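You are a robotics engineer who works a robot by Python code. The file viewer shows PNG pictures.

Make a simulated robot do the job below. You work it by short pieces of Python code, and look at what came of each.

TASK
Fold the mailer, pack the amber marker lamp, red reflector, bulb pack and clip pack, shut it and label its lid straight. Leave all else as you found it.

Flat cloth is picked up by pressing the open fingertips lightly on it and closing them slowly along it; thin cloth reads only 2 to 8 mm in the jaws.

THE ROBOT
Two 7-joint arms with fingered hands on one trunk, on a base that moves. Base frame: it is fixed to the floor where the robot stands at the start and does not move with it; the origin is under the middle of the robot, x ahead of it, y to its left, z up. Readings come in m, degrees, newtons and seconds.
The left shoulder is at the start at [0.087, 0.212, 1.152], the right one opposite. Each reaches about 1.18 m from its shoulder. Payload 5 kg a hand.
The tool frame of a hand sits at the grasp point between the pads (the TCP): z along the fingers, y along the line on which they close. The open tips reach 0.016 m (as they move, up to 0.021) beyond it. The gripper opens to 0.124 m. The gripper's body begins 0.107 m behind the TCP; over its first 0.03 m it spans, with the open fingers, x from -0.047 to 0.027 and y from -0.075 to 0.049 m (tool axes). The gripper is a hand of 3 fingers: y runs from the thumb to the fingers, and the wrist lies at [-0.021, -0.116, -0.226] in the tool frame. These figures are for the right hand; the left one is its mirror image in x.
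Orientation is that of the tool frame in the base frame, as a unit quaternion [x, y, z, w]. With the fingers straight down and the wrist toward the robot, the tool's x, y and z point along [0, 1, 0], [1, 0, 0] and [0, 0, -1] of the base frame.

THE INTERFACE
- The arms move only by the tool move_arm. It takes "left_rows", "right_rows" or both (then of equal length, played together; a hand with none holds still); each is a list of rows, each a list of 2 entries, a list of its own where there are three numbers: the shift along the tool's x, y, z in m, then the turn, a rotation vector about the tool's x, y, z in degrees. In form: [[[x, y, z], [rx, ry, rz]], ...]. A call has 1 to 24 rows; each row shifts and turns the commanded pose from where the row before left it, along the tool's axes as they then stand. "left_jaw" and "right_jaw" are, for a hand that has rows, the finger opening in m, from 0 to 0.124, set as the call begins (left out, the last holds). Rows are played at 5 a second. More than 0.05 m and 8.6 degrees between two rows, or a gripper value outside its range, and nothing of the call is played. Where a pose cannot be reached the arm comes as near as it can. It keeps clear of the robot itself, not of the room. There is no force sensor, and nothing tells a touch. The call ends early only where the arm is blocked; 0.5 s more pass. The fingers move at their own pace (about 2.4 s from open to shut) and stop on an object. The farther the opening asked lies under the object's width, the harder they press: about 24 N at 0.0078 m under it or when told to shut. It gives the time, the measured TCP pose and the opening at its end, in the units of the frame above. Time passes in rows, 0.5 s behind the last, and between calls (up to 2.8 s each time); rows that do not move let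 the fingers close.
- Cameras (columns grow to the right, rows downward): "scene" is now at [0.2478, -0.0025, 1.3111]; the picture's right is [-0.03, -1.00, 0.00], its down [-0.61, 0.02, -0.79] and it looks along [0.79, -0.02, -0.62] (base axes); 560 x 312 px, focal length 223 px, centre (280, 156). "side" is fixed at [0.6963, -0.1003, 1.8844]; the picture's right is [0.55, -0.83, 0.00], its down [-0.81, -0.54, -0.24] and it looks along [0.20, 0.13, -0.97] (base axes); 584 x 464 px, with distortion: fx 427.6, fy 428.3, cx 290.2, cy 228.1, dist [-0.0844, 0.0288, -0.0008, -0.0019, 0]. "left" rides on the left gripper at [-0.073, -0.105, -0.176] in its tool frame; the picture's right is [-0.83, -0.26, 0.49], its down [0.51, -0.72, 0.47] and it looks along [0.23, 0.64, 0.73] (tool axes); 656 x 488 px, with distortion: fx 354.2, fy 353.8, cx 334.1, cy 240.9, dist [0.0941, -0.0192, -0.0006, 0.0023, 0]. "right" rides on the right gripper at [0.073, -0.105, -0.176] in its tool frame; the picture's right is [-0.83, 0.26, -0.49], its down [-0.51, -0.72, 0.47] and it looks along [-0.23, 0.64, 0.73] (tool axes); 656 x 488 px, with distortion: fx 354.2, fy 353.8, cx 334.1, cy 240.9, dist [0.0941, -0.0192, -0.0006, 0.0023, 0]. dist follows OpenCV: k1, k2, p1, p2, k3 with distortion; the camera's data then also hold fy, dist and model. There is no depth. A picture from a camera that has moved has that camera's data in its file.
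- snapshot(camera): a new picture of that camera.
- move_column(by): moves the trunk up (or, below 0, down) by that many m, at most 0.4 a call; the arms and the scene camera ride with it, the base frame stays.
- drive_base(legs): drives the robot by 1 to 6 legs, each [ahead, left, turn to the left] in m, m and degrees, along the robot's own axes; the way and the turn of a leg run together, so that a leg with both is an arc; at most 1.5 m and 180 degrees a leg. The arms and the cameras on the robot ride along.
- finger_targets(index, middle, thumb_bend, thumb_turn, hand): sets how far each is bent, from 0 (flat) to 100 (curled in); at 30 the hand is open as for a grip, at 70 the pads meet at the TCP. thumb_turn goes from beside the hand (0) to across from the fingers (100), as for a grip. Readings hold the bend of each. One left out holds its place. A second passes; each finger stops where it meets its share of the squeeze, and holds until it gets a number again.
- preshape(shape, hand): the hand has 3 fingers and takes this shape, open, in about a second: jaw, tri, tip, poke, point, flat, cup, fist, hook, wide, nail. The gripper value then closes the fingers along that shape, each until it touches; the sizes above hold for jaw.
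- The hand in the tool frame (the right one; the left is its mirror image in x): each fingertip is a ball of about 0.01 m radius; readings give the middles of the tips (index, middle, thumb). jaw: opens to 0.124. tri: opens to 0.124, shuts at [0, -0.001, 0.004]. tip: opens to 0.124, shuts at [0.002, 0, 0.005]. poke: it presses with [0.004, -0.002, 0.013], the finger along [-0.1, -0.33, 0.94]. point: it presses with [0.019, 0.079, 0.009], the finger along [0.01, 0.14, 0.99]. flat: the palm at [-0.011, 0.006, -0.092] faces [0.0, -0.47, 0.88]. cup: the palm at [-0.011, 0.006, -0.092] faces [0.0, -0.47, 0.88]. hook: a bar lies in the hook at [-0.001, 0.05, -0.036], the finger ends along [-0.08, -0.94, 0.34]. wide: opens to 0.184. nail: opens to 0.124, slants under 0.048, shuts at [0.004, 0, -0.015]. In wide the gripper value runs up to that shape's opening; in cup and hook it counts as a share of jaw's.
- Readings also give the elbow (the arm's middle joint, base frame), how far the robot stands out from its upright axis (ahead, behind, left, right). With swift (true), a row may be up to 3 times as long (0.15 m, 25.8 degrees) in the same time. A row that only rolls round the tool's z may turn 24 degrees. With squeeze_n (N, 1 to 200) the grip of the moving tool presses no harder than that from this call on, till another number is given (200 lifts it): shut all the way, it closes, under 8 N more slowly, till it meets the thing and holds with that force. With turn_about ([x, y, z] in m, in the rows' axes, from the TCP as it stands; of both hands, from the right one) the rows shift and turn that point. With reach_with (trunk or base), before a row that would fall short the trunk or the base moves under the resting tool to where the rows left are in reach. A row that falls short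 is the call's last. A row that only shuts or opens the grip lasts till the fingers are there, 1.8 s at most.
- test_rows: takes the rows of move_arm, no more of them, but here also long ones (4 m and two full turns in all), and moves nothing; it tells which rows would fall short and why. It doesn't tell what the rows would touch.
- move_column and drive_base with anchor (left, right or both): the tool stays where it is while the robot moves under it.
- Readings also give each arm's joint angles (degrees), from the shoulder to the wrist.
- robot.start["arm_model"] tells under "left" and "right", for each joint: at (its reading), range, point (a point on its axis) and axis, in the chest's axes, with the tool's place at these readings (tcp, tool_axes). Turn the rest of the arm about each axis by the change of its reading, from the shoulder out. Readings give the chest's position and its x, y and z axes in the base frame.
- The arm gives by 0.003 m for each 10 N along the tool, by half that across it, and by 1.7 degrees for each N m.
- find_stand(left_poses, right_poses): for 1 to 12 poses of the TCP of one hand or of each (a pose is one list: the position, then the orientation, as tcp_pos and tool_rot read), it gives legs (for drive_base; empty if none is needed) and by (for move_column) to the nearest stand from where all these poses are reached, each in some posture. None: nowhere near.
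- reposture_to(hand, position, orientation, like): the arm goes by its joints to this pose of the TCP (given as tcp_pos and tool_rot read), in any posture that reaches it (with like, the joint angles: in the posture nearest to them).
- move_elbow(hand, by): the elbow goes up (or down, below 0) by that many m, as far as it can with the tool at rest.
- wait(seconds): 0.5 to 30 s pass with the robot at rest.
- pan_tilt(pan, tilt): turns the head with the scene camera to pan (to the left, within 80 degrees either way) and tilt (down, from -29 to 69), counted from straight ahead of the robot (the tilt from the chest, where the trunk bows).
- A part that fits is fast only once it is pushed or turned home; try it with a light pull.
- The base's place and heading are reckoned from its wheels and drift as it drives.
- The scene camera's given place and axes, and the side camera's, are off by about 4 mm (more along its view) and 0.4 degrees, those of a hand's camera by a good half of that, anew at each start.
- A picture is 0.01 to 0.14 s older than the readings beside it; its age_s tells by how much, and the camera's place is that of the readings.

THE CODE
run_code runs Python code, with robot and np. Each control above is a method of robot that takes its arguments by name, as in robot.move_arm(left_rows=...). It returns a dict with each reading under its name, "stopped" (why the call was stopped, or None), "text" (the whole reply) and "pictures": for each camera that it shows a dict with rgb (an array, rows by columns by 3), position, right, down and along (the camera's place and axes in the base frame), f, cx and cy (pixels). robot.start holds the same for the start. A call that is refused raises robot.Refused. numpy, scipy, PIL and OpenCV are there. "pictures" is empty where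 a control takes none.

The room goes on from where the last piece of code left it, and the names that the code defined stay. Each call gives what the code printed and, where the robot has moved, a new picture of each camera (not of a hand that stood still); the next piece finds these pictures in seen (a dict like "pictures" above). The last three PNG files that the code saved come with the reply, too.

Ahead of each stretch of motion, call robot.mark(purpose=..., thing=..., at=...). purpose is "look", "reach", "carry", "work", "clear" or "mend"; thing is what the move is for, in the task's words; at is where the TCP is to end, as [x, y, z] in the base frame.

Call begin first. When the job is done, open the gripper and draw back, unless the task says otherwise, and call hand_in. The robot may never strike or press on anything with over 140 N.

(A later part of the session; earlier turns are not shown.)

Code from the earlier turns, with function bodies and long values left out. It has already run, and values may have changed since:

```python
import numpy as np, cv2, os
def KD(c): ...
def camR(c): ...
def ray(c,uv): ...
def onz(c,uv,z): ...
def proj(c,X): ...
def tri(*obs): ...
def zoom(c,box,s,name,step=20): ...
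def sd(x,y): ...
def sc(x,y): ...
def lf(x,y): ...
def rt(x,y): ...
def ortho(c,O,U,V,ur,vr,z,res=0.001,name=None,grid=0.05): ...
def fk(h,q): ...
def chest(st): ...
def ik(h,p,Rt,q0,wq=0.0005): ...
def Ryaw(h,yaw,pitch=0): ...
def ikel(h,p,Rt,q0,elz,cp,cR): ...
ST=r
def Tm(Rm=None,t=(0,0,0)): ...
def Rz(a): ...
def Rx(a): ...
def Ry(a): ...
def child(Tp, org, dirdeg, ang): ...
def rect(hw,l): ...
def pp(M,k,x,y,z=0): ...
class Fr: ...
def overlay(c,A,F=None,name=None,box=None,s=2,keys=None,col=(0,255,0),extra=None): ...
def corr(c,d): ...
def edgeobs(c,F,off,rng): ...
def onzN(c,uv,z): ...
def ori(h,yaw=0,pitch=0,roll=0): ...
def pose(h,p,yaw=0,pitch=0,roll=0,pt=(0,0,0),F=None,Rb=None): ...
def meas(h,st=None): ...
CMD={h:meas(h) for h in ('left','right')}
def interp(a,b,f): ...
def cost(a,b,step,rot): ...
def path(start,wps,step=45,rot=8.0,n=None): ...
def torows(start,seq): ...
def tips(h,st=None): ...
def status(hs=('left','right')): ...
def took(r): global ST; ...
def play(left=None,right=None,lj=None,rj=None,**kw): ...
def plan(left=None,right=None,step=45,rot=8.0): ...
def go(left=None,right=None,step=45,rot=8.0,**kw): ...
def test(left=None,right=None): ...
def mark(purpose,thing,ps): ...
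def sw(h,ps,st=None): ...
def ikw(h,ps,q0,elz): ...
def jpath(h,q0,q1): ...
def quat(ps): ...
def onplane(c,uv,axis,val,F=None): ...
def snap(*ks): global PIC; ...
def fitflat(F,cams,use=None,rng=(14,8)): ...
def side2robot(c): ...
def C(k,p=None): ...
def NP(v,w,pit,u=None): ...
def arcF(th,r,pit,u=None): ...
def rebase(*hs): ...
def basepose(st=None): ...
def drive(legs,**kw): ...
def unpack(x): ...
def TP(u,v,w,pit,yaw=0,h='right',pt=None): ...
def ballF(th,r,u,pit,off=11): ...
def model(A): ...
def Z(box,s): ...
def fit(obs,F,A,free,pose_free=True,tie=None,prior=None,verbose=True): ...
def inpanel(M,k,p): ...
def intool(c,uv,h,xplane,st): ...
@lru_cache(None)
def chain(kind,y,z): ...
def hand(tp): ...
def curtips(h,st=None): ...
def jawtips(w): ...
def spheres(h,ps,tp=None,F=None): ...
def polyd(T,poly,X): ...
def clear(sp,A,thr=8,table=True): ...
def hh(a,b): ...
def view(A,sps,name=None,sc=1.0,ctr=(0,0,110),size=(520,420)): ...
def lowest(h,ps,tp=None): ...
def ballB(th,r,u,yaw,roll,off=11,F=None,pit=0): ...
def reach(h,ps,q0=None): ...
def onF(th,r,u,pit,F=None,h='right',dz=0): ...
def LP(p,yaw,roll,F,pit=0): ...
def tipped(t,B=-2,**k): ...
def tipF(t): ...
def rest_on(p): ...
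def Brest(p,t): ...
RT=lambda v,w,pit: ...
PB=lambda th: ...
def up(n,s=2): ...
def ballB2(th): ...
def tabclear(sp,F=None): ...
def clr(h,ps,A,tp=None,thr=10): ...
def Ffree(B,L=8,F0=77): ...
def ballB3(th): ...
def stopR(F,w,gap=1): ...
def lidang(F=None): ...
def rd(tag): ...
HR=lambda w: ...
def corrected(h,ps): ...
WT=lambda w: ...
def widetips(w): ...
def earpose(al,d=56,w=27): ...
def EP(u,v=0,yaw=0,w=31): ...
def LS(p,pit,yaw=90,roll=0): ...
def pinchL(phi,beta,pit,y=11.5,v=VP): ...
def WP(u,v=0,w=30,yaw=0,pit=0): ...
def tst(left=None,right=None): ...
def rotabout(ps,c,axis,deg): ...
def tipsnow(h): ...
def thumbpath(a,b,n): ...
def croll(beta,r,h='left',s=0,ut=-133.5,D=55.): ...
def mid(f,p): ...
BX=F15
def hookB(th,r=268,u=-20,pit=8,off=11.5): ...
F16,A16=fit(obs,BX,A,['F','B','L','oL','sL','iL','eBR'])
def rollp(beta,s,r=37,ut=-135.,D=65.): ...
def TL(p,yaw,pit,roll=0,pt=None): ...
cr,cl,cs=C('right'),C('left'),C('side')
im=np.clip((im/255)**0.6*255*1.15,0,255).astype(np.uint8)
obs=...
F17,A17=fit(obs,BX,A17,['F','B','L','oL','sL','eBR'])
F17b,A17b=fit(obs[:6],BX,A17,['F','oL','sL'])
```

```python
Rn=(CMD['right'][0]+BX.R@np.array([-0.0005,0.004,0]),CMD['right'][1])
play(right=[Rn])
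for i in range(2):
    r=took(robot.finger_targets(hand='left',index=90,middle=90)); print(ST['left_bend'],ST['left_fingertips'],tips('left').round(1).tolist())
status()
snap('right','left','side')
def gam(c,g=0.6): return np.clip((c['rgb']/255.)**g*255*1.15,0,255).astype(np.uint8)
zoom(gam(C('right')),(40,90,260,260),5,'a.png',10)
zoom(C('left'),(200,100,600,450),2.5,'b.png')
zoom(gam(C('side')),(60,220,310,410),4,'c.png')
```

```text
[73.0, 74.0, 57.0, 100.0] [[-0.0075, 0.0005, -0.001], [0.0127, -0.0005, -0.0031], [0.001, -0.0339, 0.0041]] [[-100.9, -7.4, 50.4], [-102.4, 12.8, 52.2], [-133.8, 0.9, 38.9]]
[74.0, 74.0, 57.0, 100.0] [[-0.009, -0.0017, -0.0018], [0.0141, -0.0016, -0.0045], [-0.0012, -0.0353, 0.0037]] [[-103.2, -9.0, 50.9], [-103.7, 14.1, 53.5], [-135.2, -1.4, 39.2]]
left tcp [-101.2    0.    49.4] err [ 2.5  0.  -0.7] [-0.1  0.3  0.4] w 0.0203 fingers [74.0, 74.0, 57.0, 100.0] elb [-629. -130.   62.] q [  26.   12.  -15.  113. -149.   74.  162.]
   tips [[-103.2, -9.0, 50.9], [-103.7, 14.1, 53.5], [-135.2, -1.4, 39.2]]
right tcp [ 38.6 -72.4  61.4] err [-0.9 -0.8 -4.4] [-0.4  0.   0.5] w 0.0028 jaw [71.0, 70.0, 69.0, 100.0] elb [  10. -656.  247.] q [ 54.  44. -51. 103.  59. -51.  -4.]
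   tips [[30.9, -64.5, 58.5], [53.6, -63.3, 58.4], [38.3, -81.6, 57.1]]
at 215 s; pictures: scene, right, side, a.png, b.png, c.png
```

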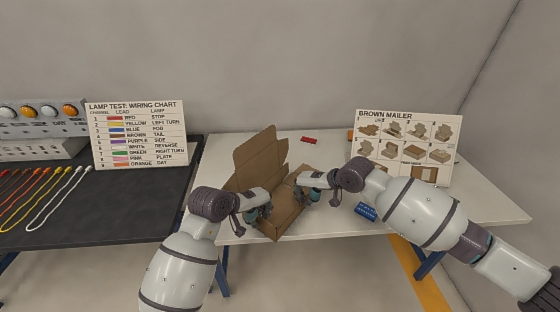

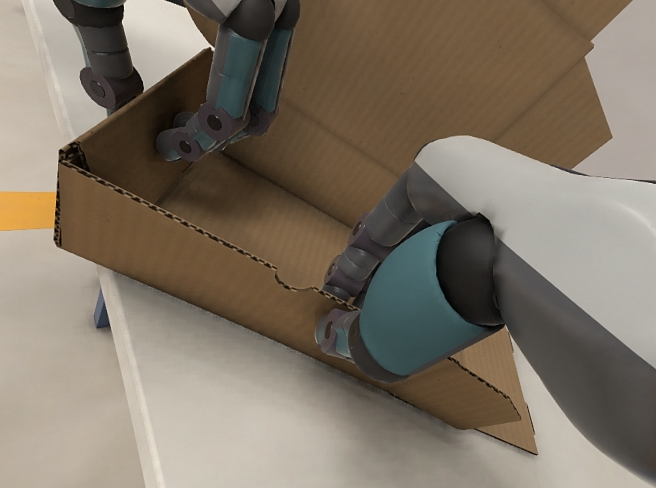

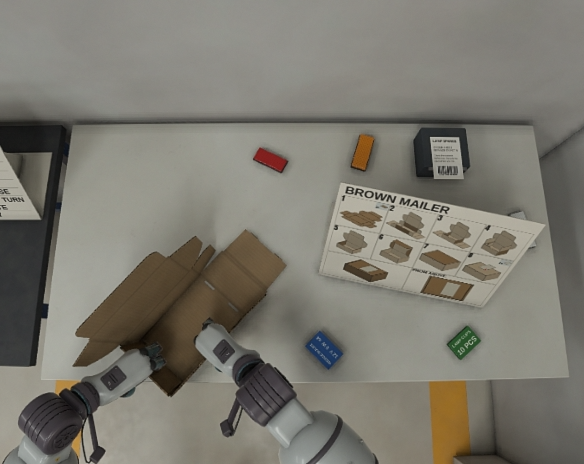

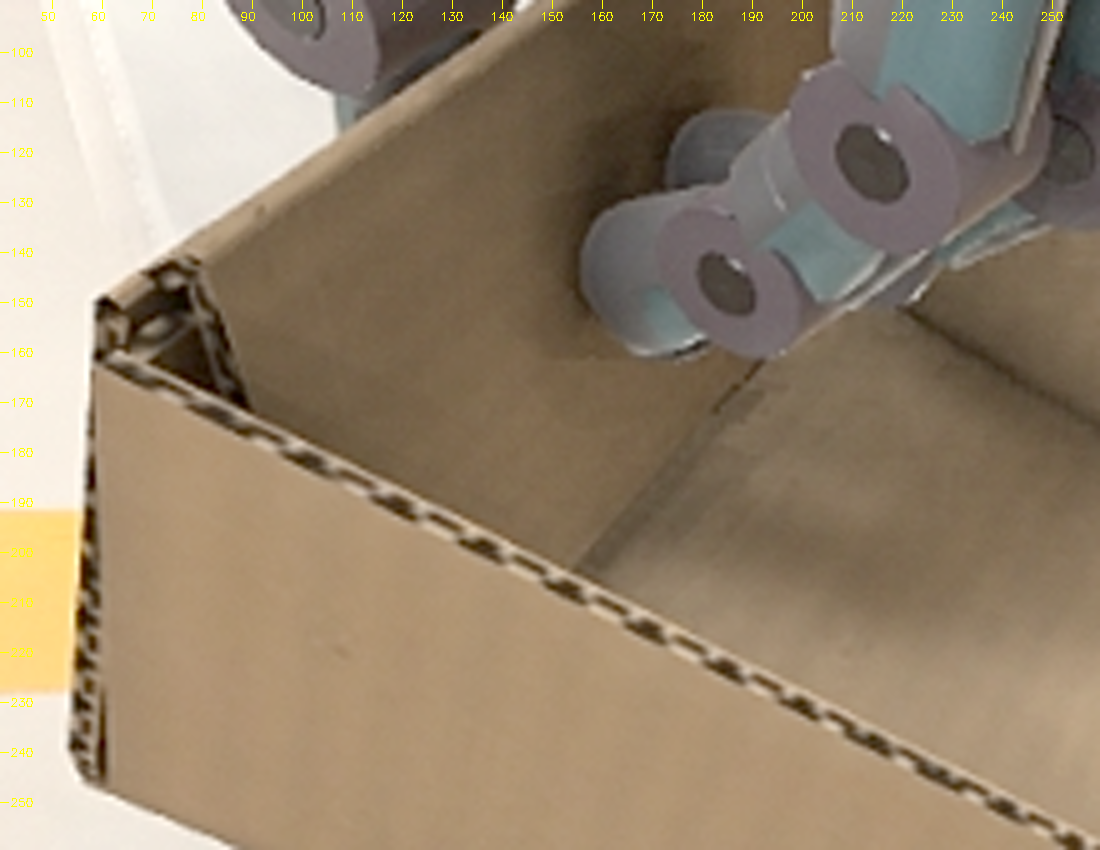

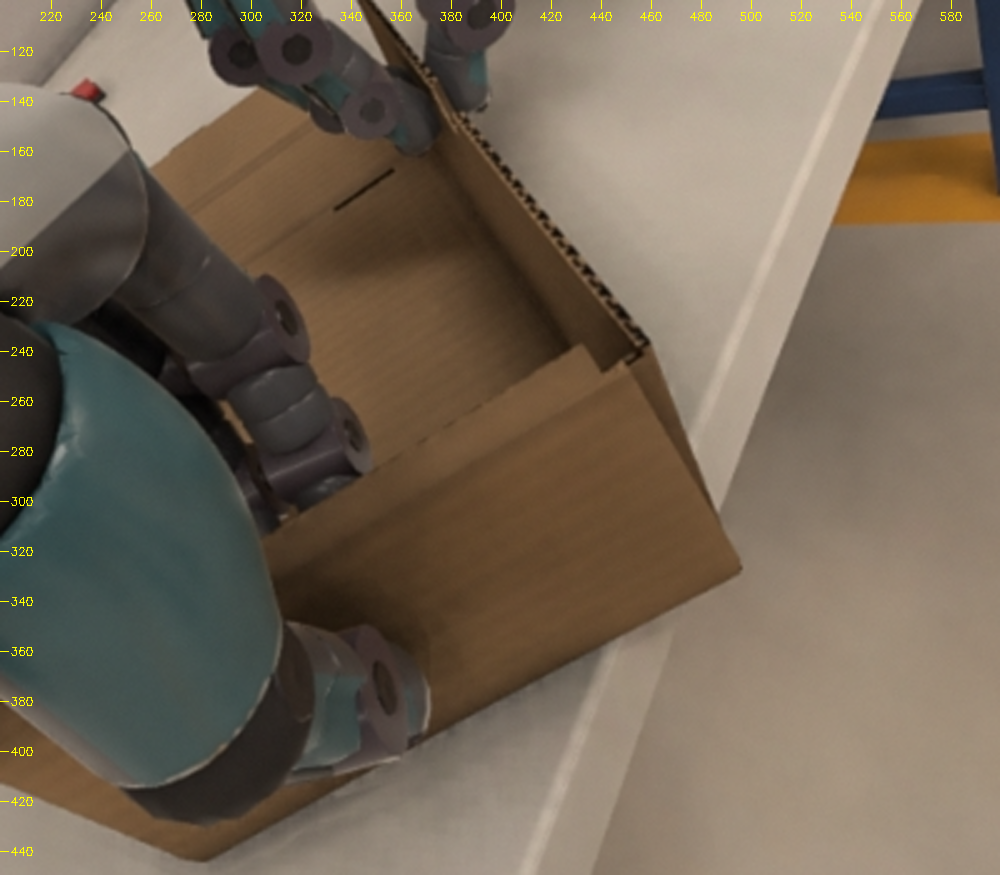

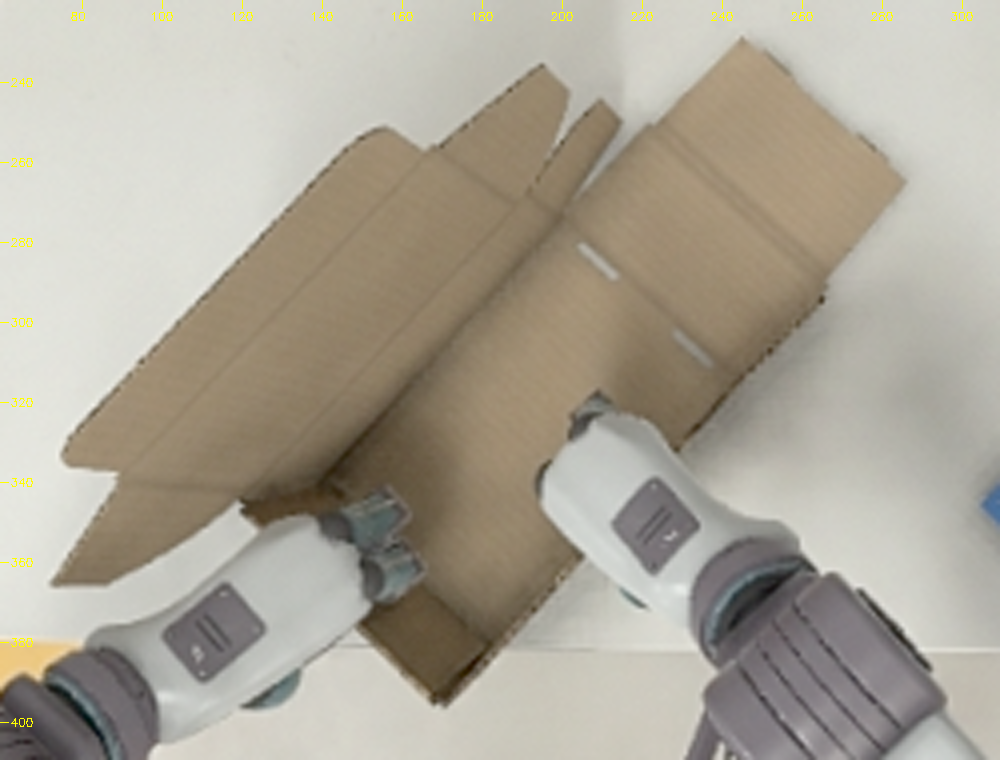

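```python
th=tips('left')[2]
Lc=CMD['left']
seqL=[rotabout(Lc,th-[2.5,0,0],(0,1,0),a) for a in (4,8,12)]
seqL=[(p+np.array([0,0,-0.0007*(i+1)]),Rm) for i,(p,Rm) in enumerate(seqL)]
print([BX.b(s[0]).round(1) for s in seqL], tst(left=seqL))
print({k:[(j['at'],j['range']) for j in robot.start['arm_model'][k]['joints']] for k in ['left']} if 'joints' in robot.start['arm_model']['left'] else robot.start['arm_model']['left'])
```

```text
[array([-103.1,    0. ,   47.1]), array([-102.6,    0. ,   43.9]), array([-102.2,    0. ,   40.7])] every row is in reach
{'at': [75.4, 43.3, -8.18, 110.11, 45.37, -104.38, 20.13], 'range': [[-66.0, 170.0], [-23.0, 147.0], [-147.0, 147.0], [2.0, 144.0], [-164.0, 164.0], [-115.0, 115.0], [-172.0, 172.0]], 'point': [[0.02, 0.1279, 0.0], [0.02, 0.2117, 0.0], [0.1211, 0.3101, -0.0263], [0.3693, 0.5361, -0.0543], [0.4087, 0.5109, 0.0838], [0.433, 0.4109, 0.3659], [0.4846, 0.4109, 0.3469]], 'axis': [[0.0, -1.0, 0.0], [0.2521, 0.0, 0.9677], [-0.7043, -0.6858, 0.1835], [0.621, -0.7204, -0.3088], [-0.0809, 0.333, -0.9394], [-0.1186, -0.9391, -0.3227], [-0.9385, -0.0001, 0.3452]], 'slides': [False, False, False, False, False, False, False], 'tcp': [0.6525, 0.3895, 0.2391], 'tool_axes': [[-0.0002, 1.0, -0.0003], [0.8405, 0.0003, 0.5418], [0.5418, -0.0001, -0.8405]]}
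at 215 s; pictures: scene, side
```

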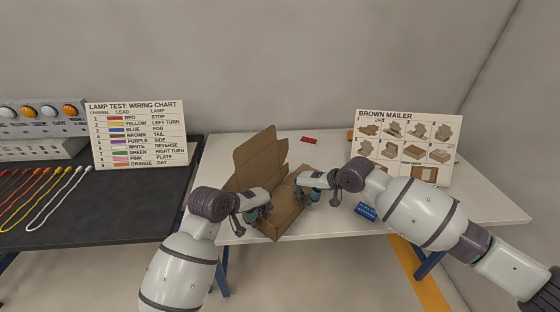

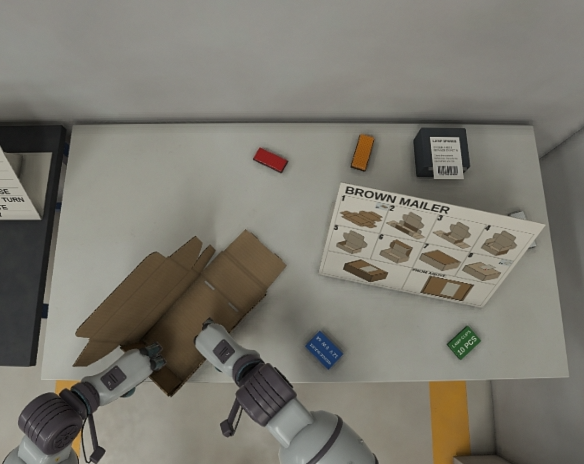

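```python
play(left=seqL)
status()
print(ST['left_fingertips'])
snap('right','left','side')
zoom(gam(C('right')),(40,90,260,260),5,'a.png',10)
zoom(C('left'),(200,100,600,450),2.5,'b.png')
zoom(gam(C('side')),(60,220,310,410),4,'c.png')
```

```text
left tcp [-99.6   0.9  44.6] err [2.7 0.9 3.9] [ 0.2 -0.1  0.1] w 0.0175 fingers [75.0, 76.0, 57.0, 100.0] elb [-589. -106.   77.] q [  32.   11.  -19.  109. -153.   86.  165.]
   tips [[-104.3, -8.0, 48.0], [-105.3, 14.6, 51.9], [-134.9, -0.3, 41.5]]
right tcp [ 38.4 -72.8  61. ] err [-1.1 -1.1 -4.8] [-0.4  0.   0.5] w 0.0034 jaw [71.0, 70.0, 69.0, 100.0] elb [  11. -654.  245.] q [ 54.  44. -51. 103.  59. -51.  -4.]
   tips [[30.7, -64.9, 58.1], [53.4, -63.7, 58.0], [37.8, -80.9, 57.7]]
[[-0.0089, -0.0048, -0.0033], [0.0137, -0.0058, -0.0072], [-0.0012, -0.0353, 0.0037]]
at 216 s; pictures: scene, left, side, a.png, b.png, c.png
```

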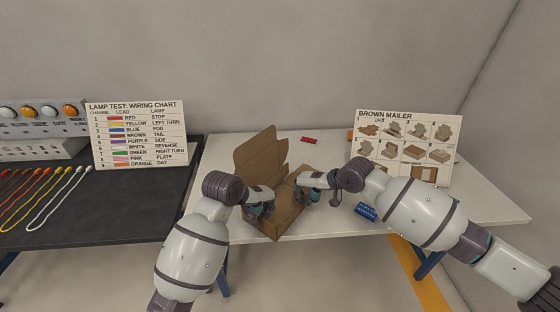

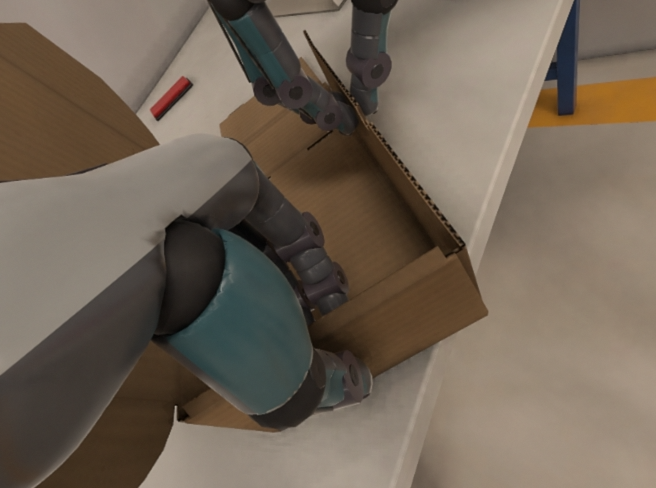

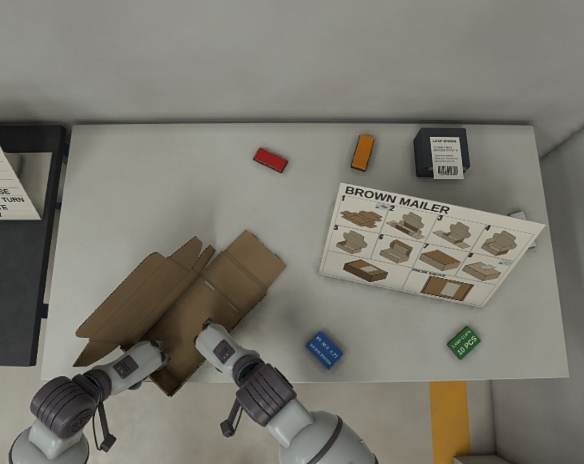

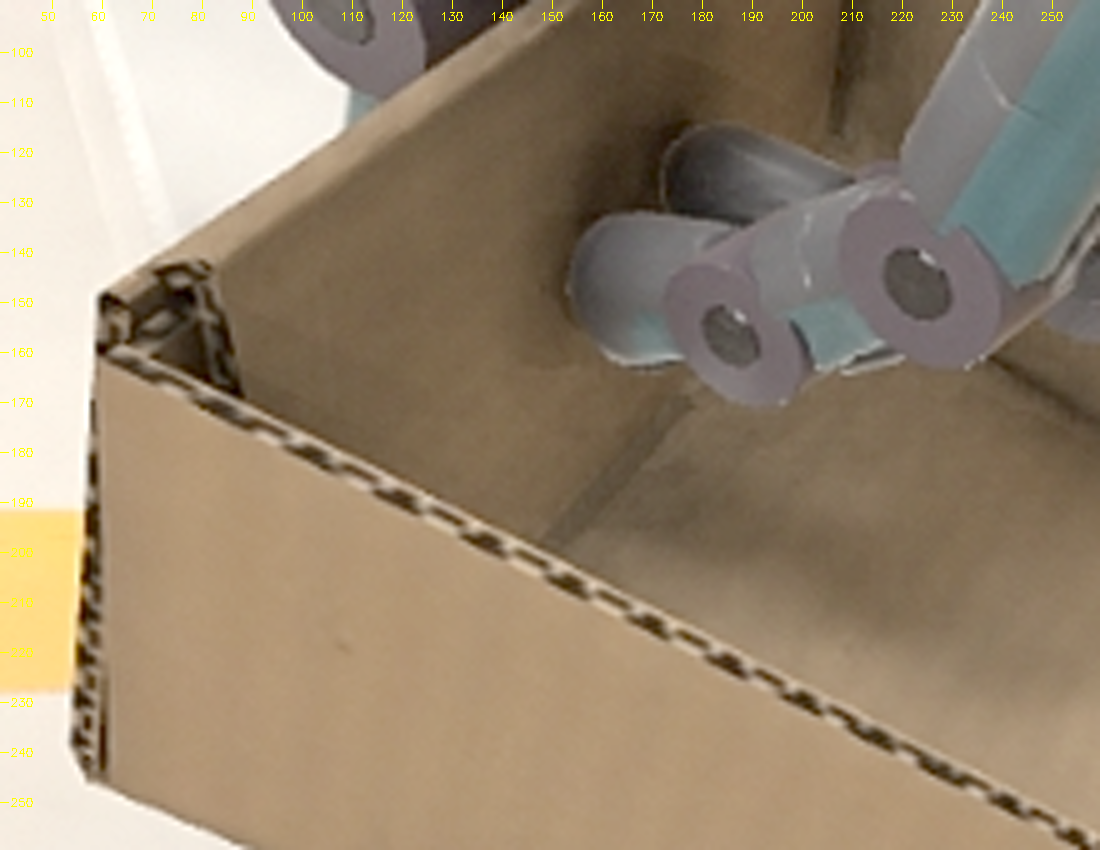

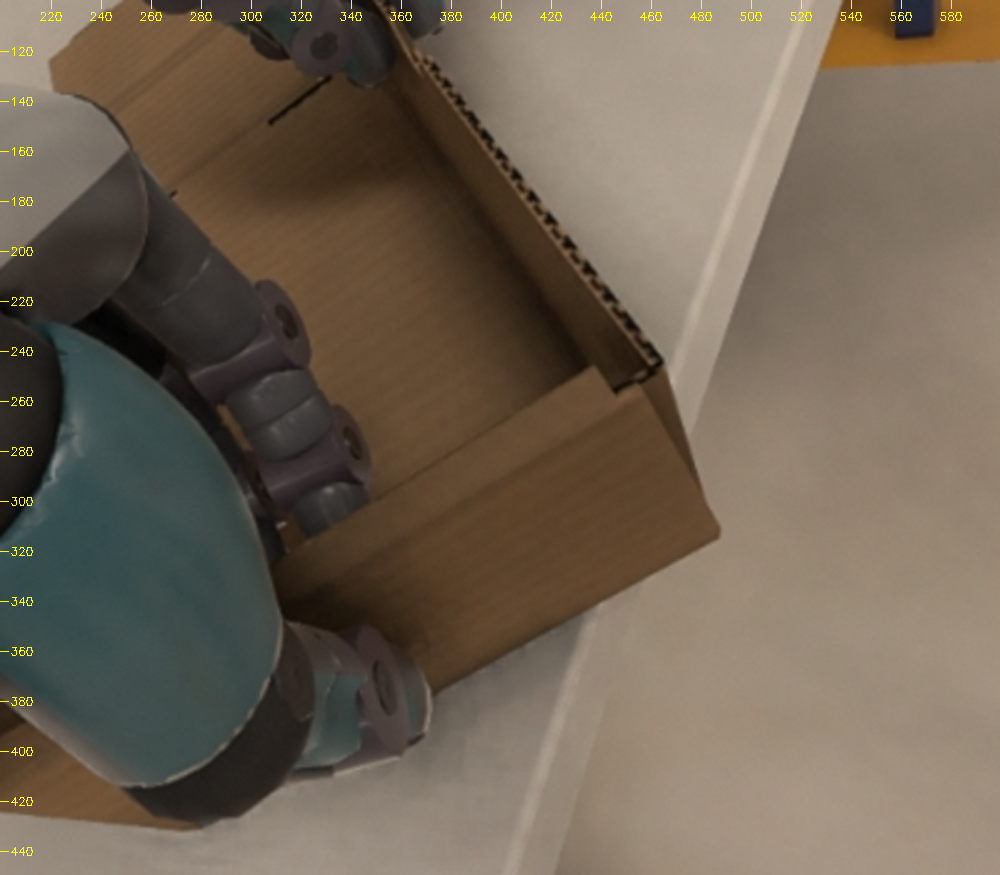

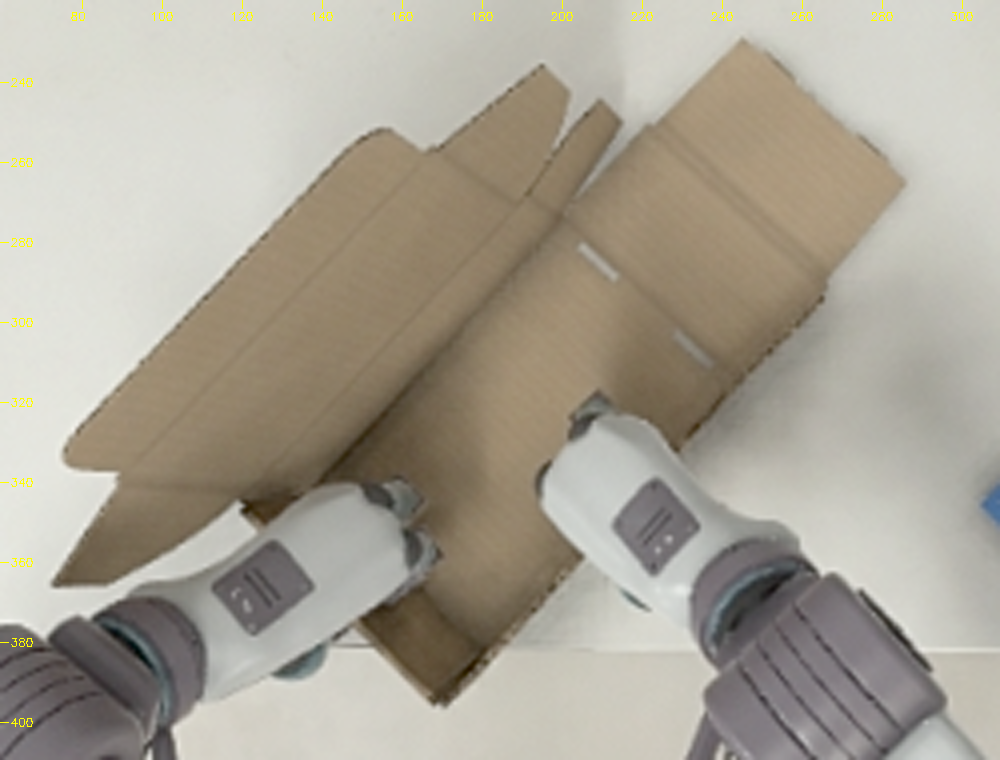

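```python
th=tips('left')[2]; Lc=CMD['left']
seqL=[rotabout(Lc,th-[2.5,0,4],(0,1,0),a) for a in (3,6,9)]
seqL=[(p+np.array([0,0,-0.0017*(i+1)]),Rm) for i,(p,Rm) in enumerate(seqL)]
print(tst(left=seqL))
play(left=seqL)
status(('left',))
print(ST['left_fingertips'])
snap('right','left','side')
zoom(gam(C('right')),(40,90,260,260),5,'a.png',10)
zoom(C('left'),(160,100,560,450),2.5,'b.png')
```

```text
every row is in reach
left tcp [-100.3    0.3   35.2] err [1.9 0.3 5.1] [ 0.4 -0.   0.5] w 0.0163 fingers [76.0, 77.0, 58.0, 100.0] elb [-565.  -80.   92.] q [  37.   12.  -24.  105. -154.   93.  170.]
   tips [[-106.7, -8.6, 43.6], [-107.1, 14.3, 46.5], [-135.7, -0.2, 36.6]]
[[-0.0088, -0.0079, -0.0072], [0.0141, -0.0085, -0.0099], [-0.0002, -0.0351, 0.0047]]
at 217 s; pictures: scene, left, side, a.png, b.png
```

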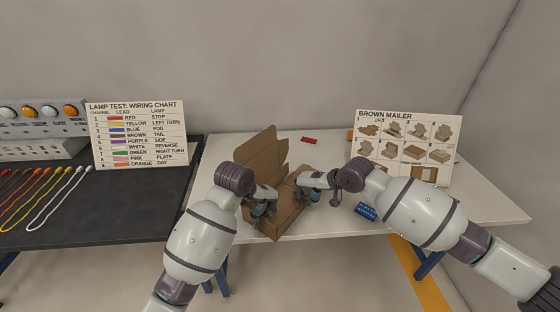

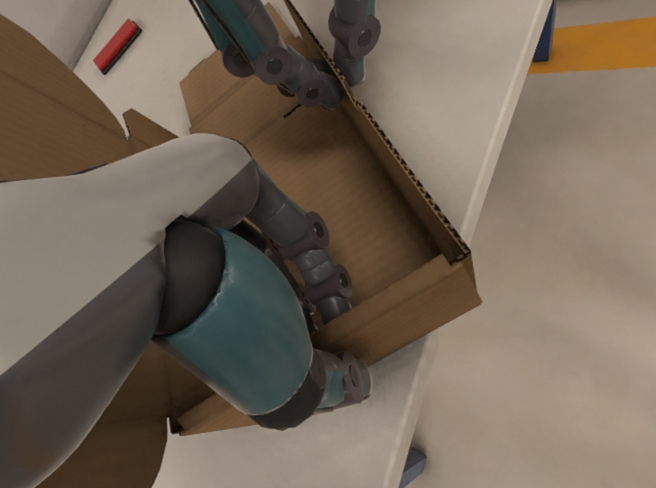

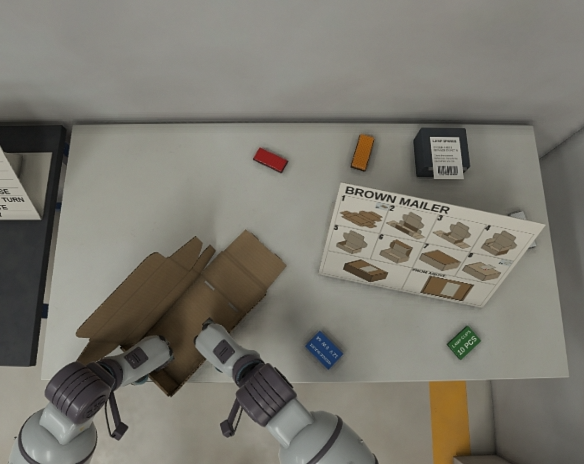

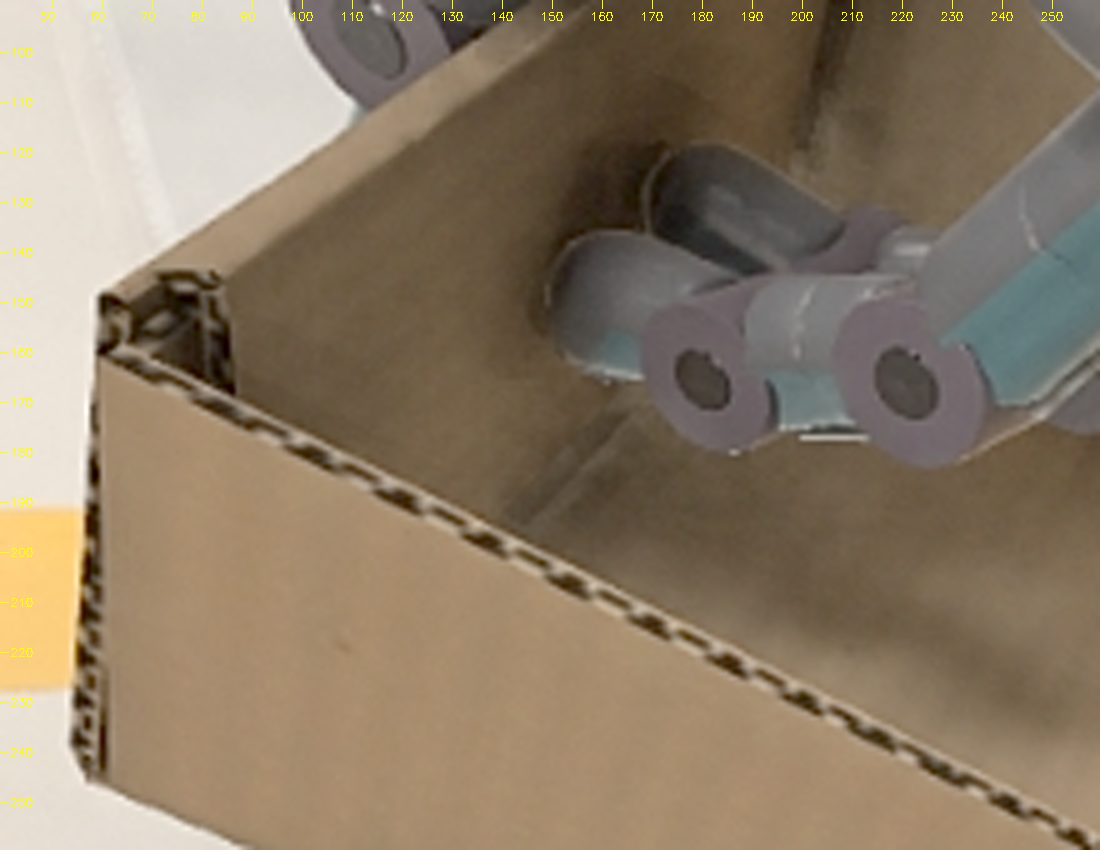

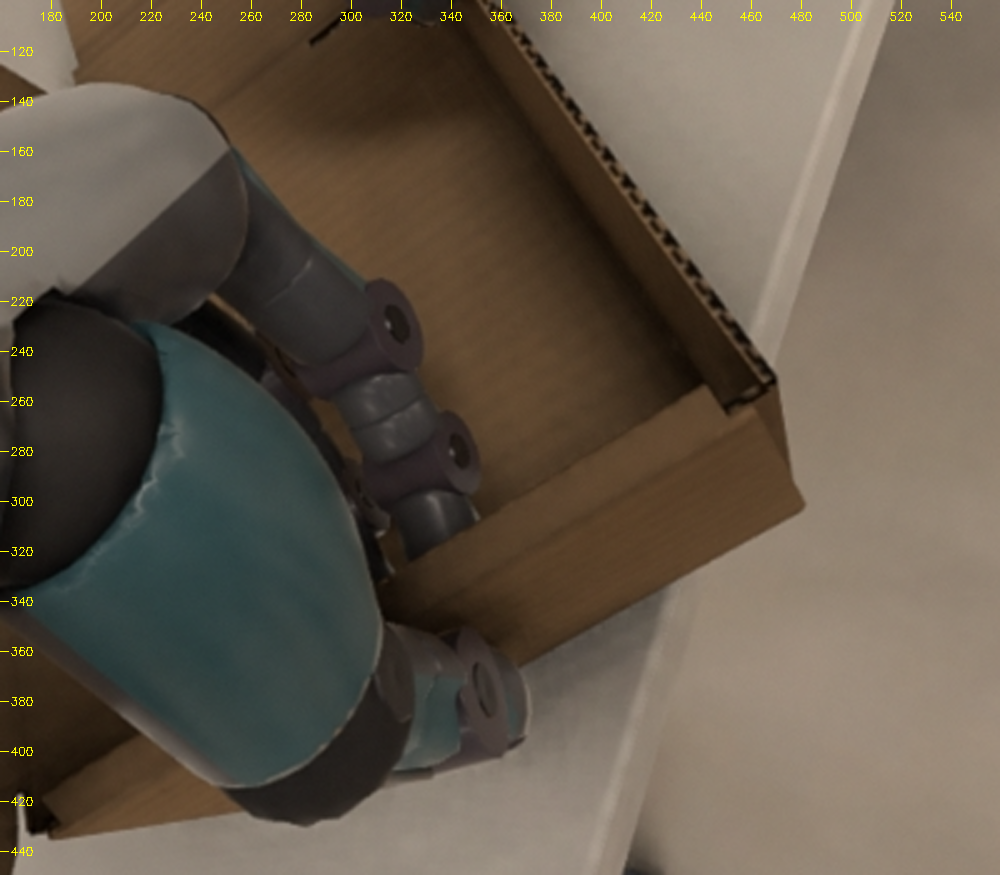

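```python
cr,cl,cs=C('right'),C('left'),C('side')
obs=[(cr,(62,149.5),'oL',(-77,76.5)),(cr,(55.5,239),'oL',(-77,0)),(cr,(61,160),'F',(117.5,76)),(cr,(59,245),'F',(117.5,0)),(cr,(83,146),'iL',(-73.5,0)),
(cl,(461,264),'oL',(-77,76.5)),(cl,(481,302),'oL',(-77,0)),(cl,(469,252),'F',(117.5,76)),(cl,(442,254),'iL',(-73.5,0)),(cl,(181,433),'oL',(77,76.5)),
(cs,(245.5,229),'iR',(-70.5,73.7)),(cs,(286,264.5),'iR',(70.5,73.7)),(cs,(195.5,235.5),'dR',(-119,66.7)),(cs,(72.5,365.5),'dL',(119,66.7)),(cs,(209,284.5),'base',(114.2,41)),(cs,(232.7,306.3),'base',(114.2,-41)),(cs,(209.5,244),'eBR',(-59,72))]
F18,A18=fit(obs,BX,A17,['F','B','L','oL','sL','eBR'])
F18b,A18b=fit(obs[:5],F18,A18,['F','oL','sL'])
for tot in (165,170,175,180):
    A2=dict(A18b); A2['iL']=tot+90-A2['oL']-A2['sL']; M=model(A2)
    print(tot,[proj(cr,F18b.w(pp(M,'iL',x,73.7)))[0].round(0) for x in (-27.5,0,27.5)],pp(M,'iL',0,77.2).round(1),pp(M,'iL',0,0).round(1))
A2=dict(A18b); A2['iL']=172+90-A2['oL']-A2['sL']
c2=dict(cr); c2['rgb']=gam(cr)
overlay(c2,A2,F=F18b,name='a.png',box=(40,90,260,260),s=5,keys=['oL','sL','iL','F','eFL','slotL0','slotL1','base'])
print(F18.b(tips('left') if False else BX.w(tips('left'))).round(1))
```

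```text
dpose [-5.5  6.8  3.6] {'F': 85.6, 'B': 88.0, 'L': -3.2, 'oL': 90.1, 'sL': 67.2, 'eBR': -12.5} res [2.5 1.5 1.9 1.  0.3 0.7 0.9 0.7 0.9 2.3 0.6 0.3 0.2 0.1 0.2 0.3 0. ]
dpose [-8.3 11.3  6.1] {'F': 85.6, 'oL': 90.8, 'sL': 58.8} res [0.7 2.4 0.5 1.2 0.9]
165 [array([145., 199.]), array([161., 176.]), array([174., 155.])] [-93.1  -0.    5. ] [-113.    -0.    79.5]
170 [array([135., 196.]), array([151., 173.]), array([166., 152.])] [-99.6  -0.    3.5] [-113.    -0.    79.5]
175 [array([124., 193.]), array([142., 169.]), array([157., 149.])] [-106.3   -0.     2.6] [-113.    -0.    79.5]
180 [array([114., 189.]), array([132., 165.]), array([148., 145.])] [-113.    -0.     2.3] [-113.    -0.    79.5]
[[-102.    -9.    43.6]
 [-100.9   13.8   46.5]
 [-130.4    1.1   36.6]]
at 217 s; pictures: a.png
```

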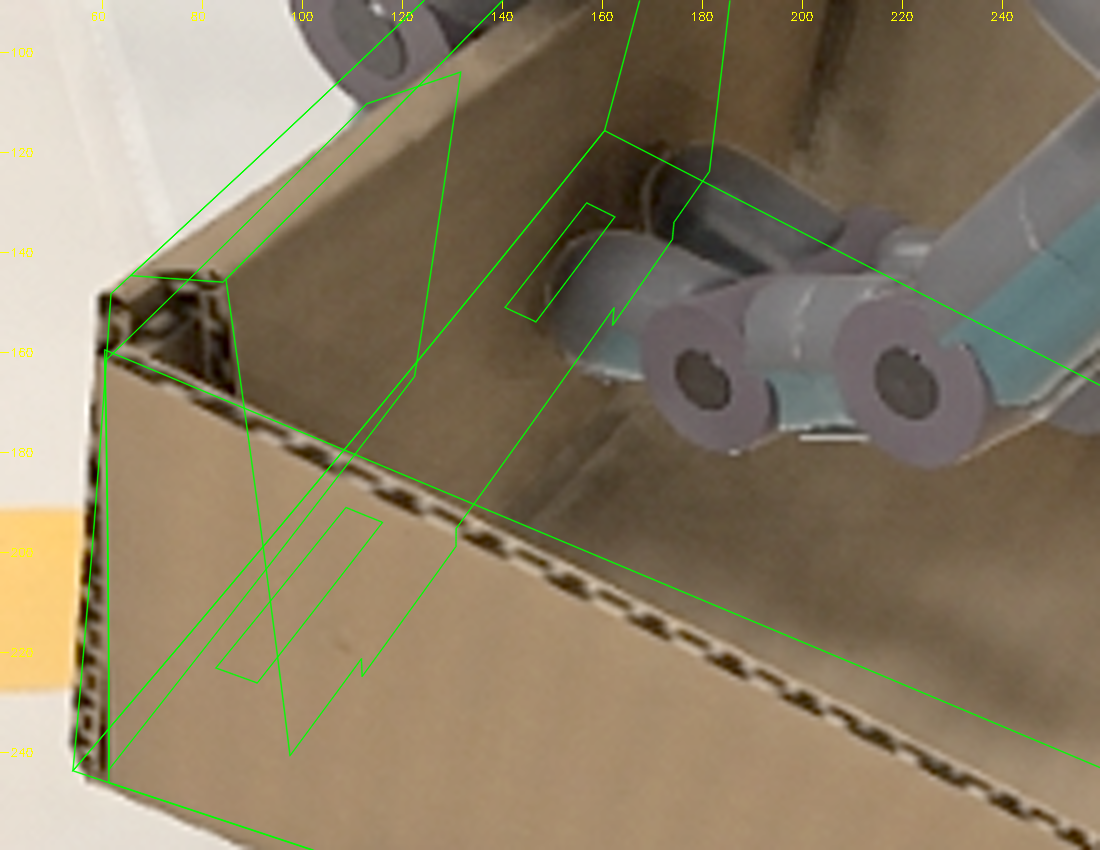

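```python
for tot in (165,170,175,180):
    A2=dict(A18); A2['iL']=tot+90-A2['oL']-A2['sL']; M=model(A2)
    print(tot,[proj(cr,F18.w(pp(M,'iL',x,73.7)))[0].round(0) for x in (-27.5,0,27.5)],pp(M,'iL',0,77.2).round(1),pp(M,'iL',0,0).round(1))
A2=dict(A18); A2['iL']=175+90-A2['oL']-A2['sL']
overlay(c2,A2,F=F18,name='a.png',box=(40,20,280,260),s=4.5,keys=['oL','sL','iL','F','slotL0','slotL1','base'])
zoom(gam(cr,0.5),(110,20,250,220),6,'b.png',10)
```

```text
165 [array([150., 205.]), array([169., 183.]), array([186., 163.])] [-93.5  -0.    4. ] [-113.5   -0.    78.6]
170 [array([140., 201.]), array([161., 179.]), array([178., 160.])] [-100.1   -0.     2.6] [-113.5   -0.    78.6]
175 [array([131., 197.]), array([152., 176.]), array([170., 157.])] [-106.7   -0.     1.7] [-113.5   -0.    78.6]
180 [array([121., 193.]), array([143., 171.]), array([162., 153.])] [-113.5   -0.     1.4] [-113.5   -0.    78.6]
at 217 s; pictures: a.png, b.png
```

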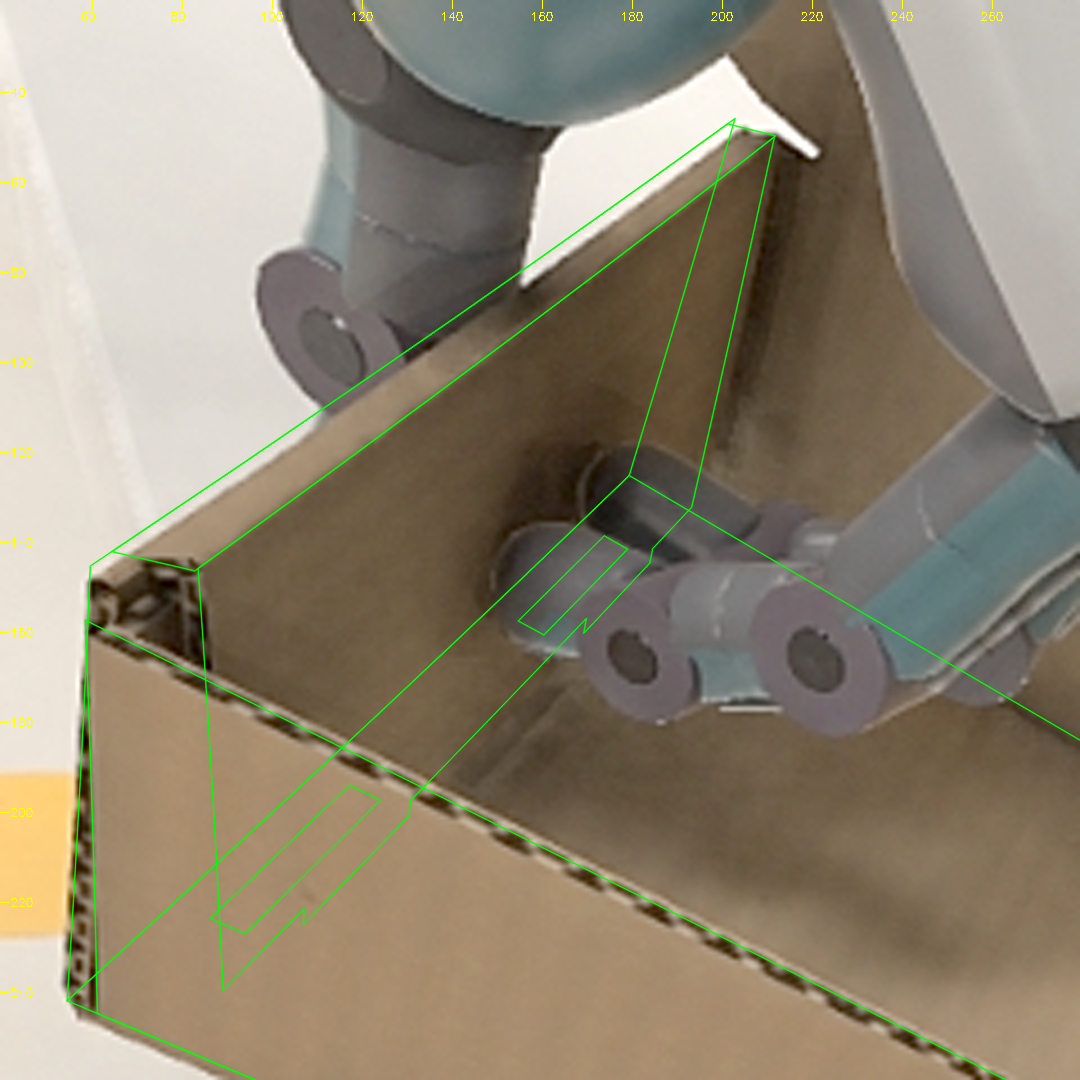

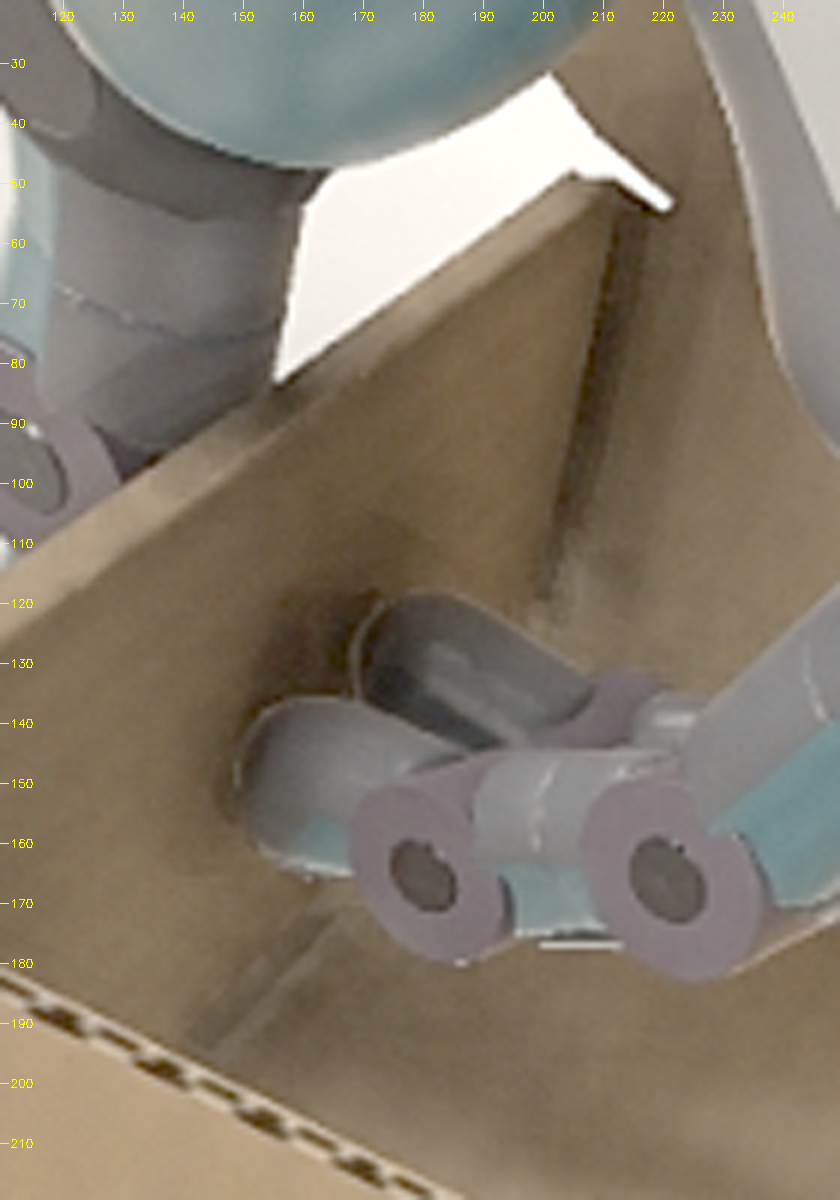

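```python
r=took(robot.finger_targets(hand='left',thumb_bend=72)); print(ST['left_bend'],ST['left_fingertips'])
status()
snap('right','left','side')
zoom(gam(C('right')),(40,90,260,260),5,'a.png',10)
```

```text
[77.0, 77.0, 69.0, 100.0] [[-0.008, -0.0077, -0.0093], [0.0141, -0.0085, -0.0099], [-0.0002, -0.0358, 0.0062]]
left tcp [-100.7    0.3   35.3] err [1.5 0.3 5.2] [ 0.5 -0.7  0.4] w 0.0178 fingers [77.0, 77.0, 69.0, 100.0] elb [-567.  -78.   91.] q [  36.   12.  -23.  105. -154.   92.  169.]
   tips [[-106.7, -7.8, 45.7], [-107.6, 14.3, 46.6], [-137.0, -0.2, 35.0]]
right tcp [ 38.4 -72.8  61.1] err [-1.1 -1.1 -4.7] [-0.4  0.   0.5] w 0.0036 jaw [71.0, 70.0, 69.0, 100.0] elb [   7. -657.  246.] q [ 54.  44. -51. 103.  59. -51.  -4.]
   tips [[30.7, -64.9, 58.2], [53.4, -63.7, 58.1], [37.9, -81.9, 57.8]]
at 218 s; pictures: scene, side, a.png
```

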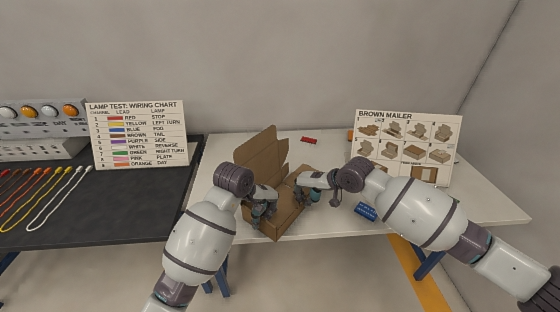

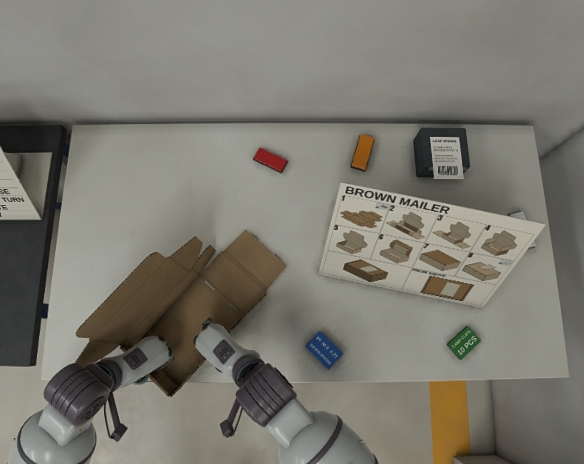

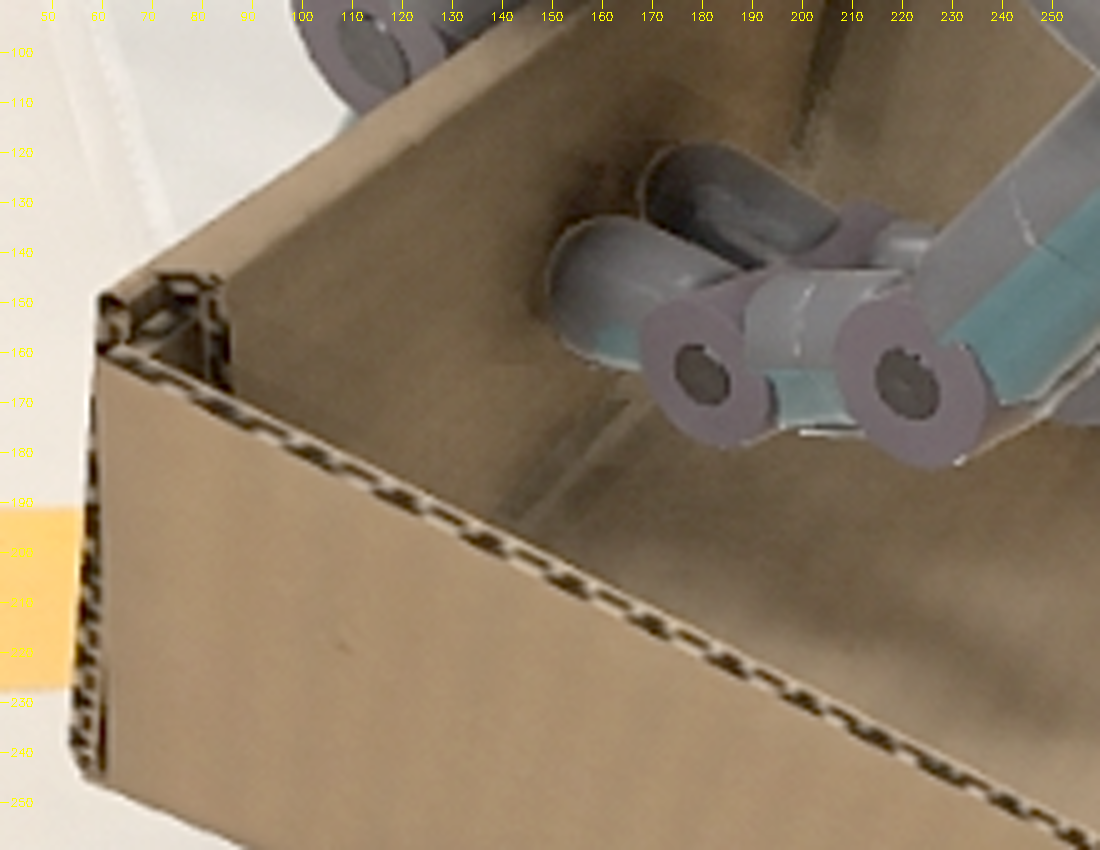

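```python
BX=F18; A=dict(A18)
print(BX.b(meas('left')[0]),BX.b(CMD['left'][0]))
Lp=pose('left',(-114.5-2.5,0,49),90,0,0)
seqL=[CMD['left']]*2+path(CMD['left'],[Lp],n=5)
print(tst(left=seqL))
mark('mend','mailer left inner wall',Lp)
play(left=seqL,lj=0.018,squeeze_n=24)
status()
snap('right','left','side')
zoom(gam(C('right')),(40,20,280,260),4.5,'a.png',10)
zoom(C('left'),(160,100,560,450),2.5,'b.png')
zoom(gam(C('side')),(60,220,310,410),4,'c.png')
```

```text
[-95.4453  -0.4989  35.3   ] [-96.9376  -0.7272  30.1012]
every row is in reach
left tcp [-113.2   -0.3   48.2] err [ 3.8 -0.3 -0.8] [ 0.2 -0.1  0.3] w 0.0148 wide [75.0, 76.0, 70.0, 100.0] elb [-615.  -72.   76.] q [  30.   13.  -19.  113. -154.   85.  170.]
   tips [[-116.5, -10.1, 55.3], [-119.2, 13.6, 57.1], [-150.2, -0.4, 42.4]]
right tcp [ 36.7 -82.7  62.3] err [-3.3 -1.6 -3.5] [-0.4  0.1  0.6] w 0.0023 jaw [71.0, 70.0, 69.0, 100.0] elb [ -29. -664.  246.] q [ 54.  44. -51. 103.  59. -51.  -4.]
   tips [[29.0, -75.9, 59.3], [53.6, -72.1, 58.5], [37.7, -92.5, 58.5]]
at 221 s; pictures: scene, left, side, a.png, b.png, c.png
```

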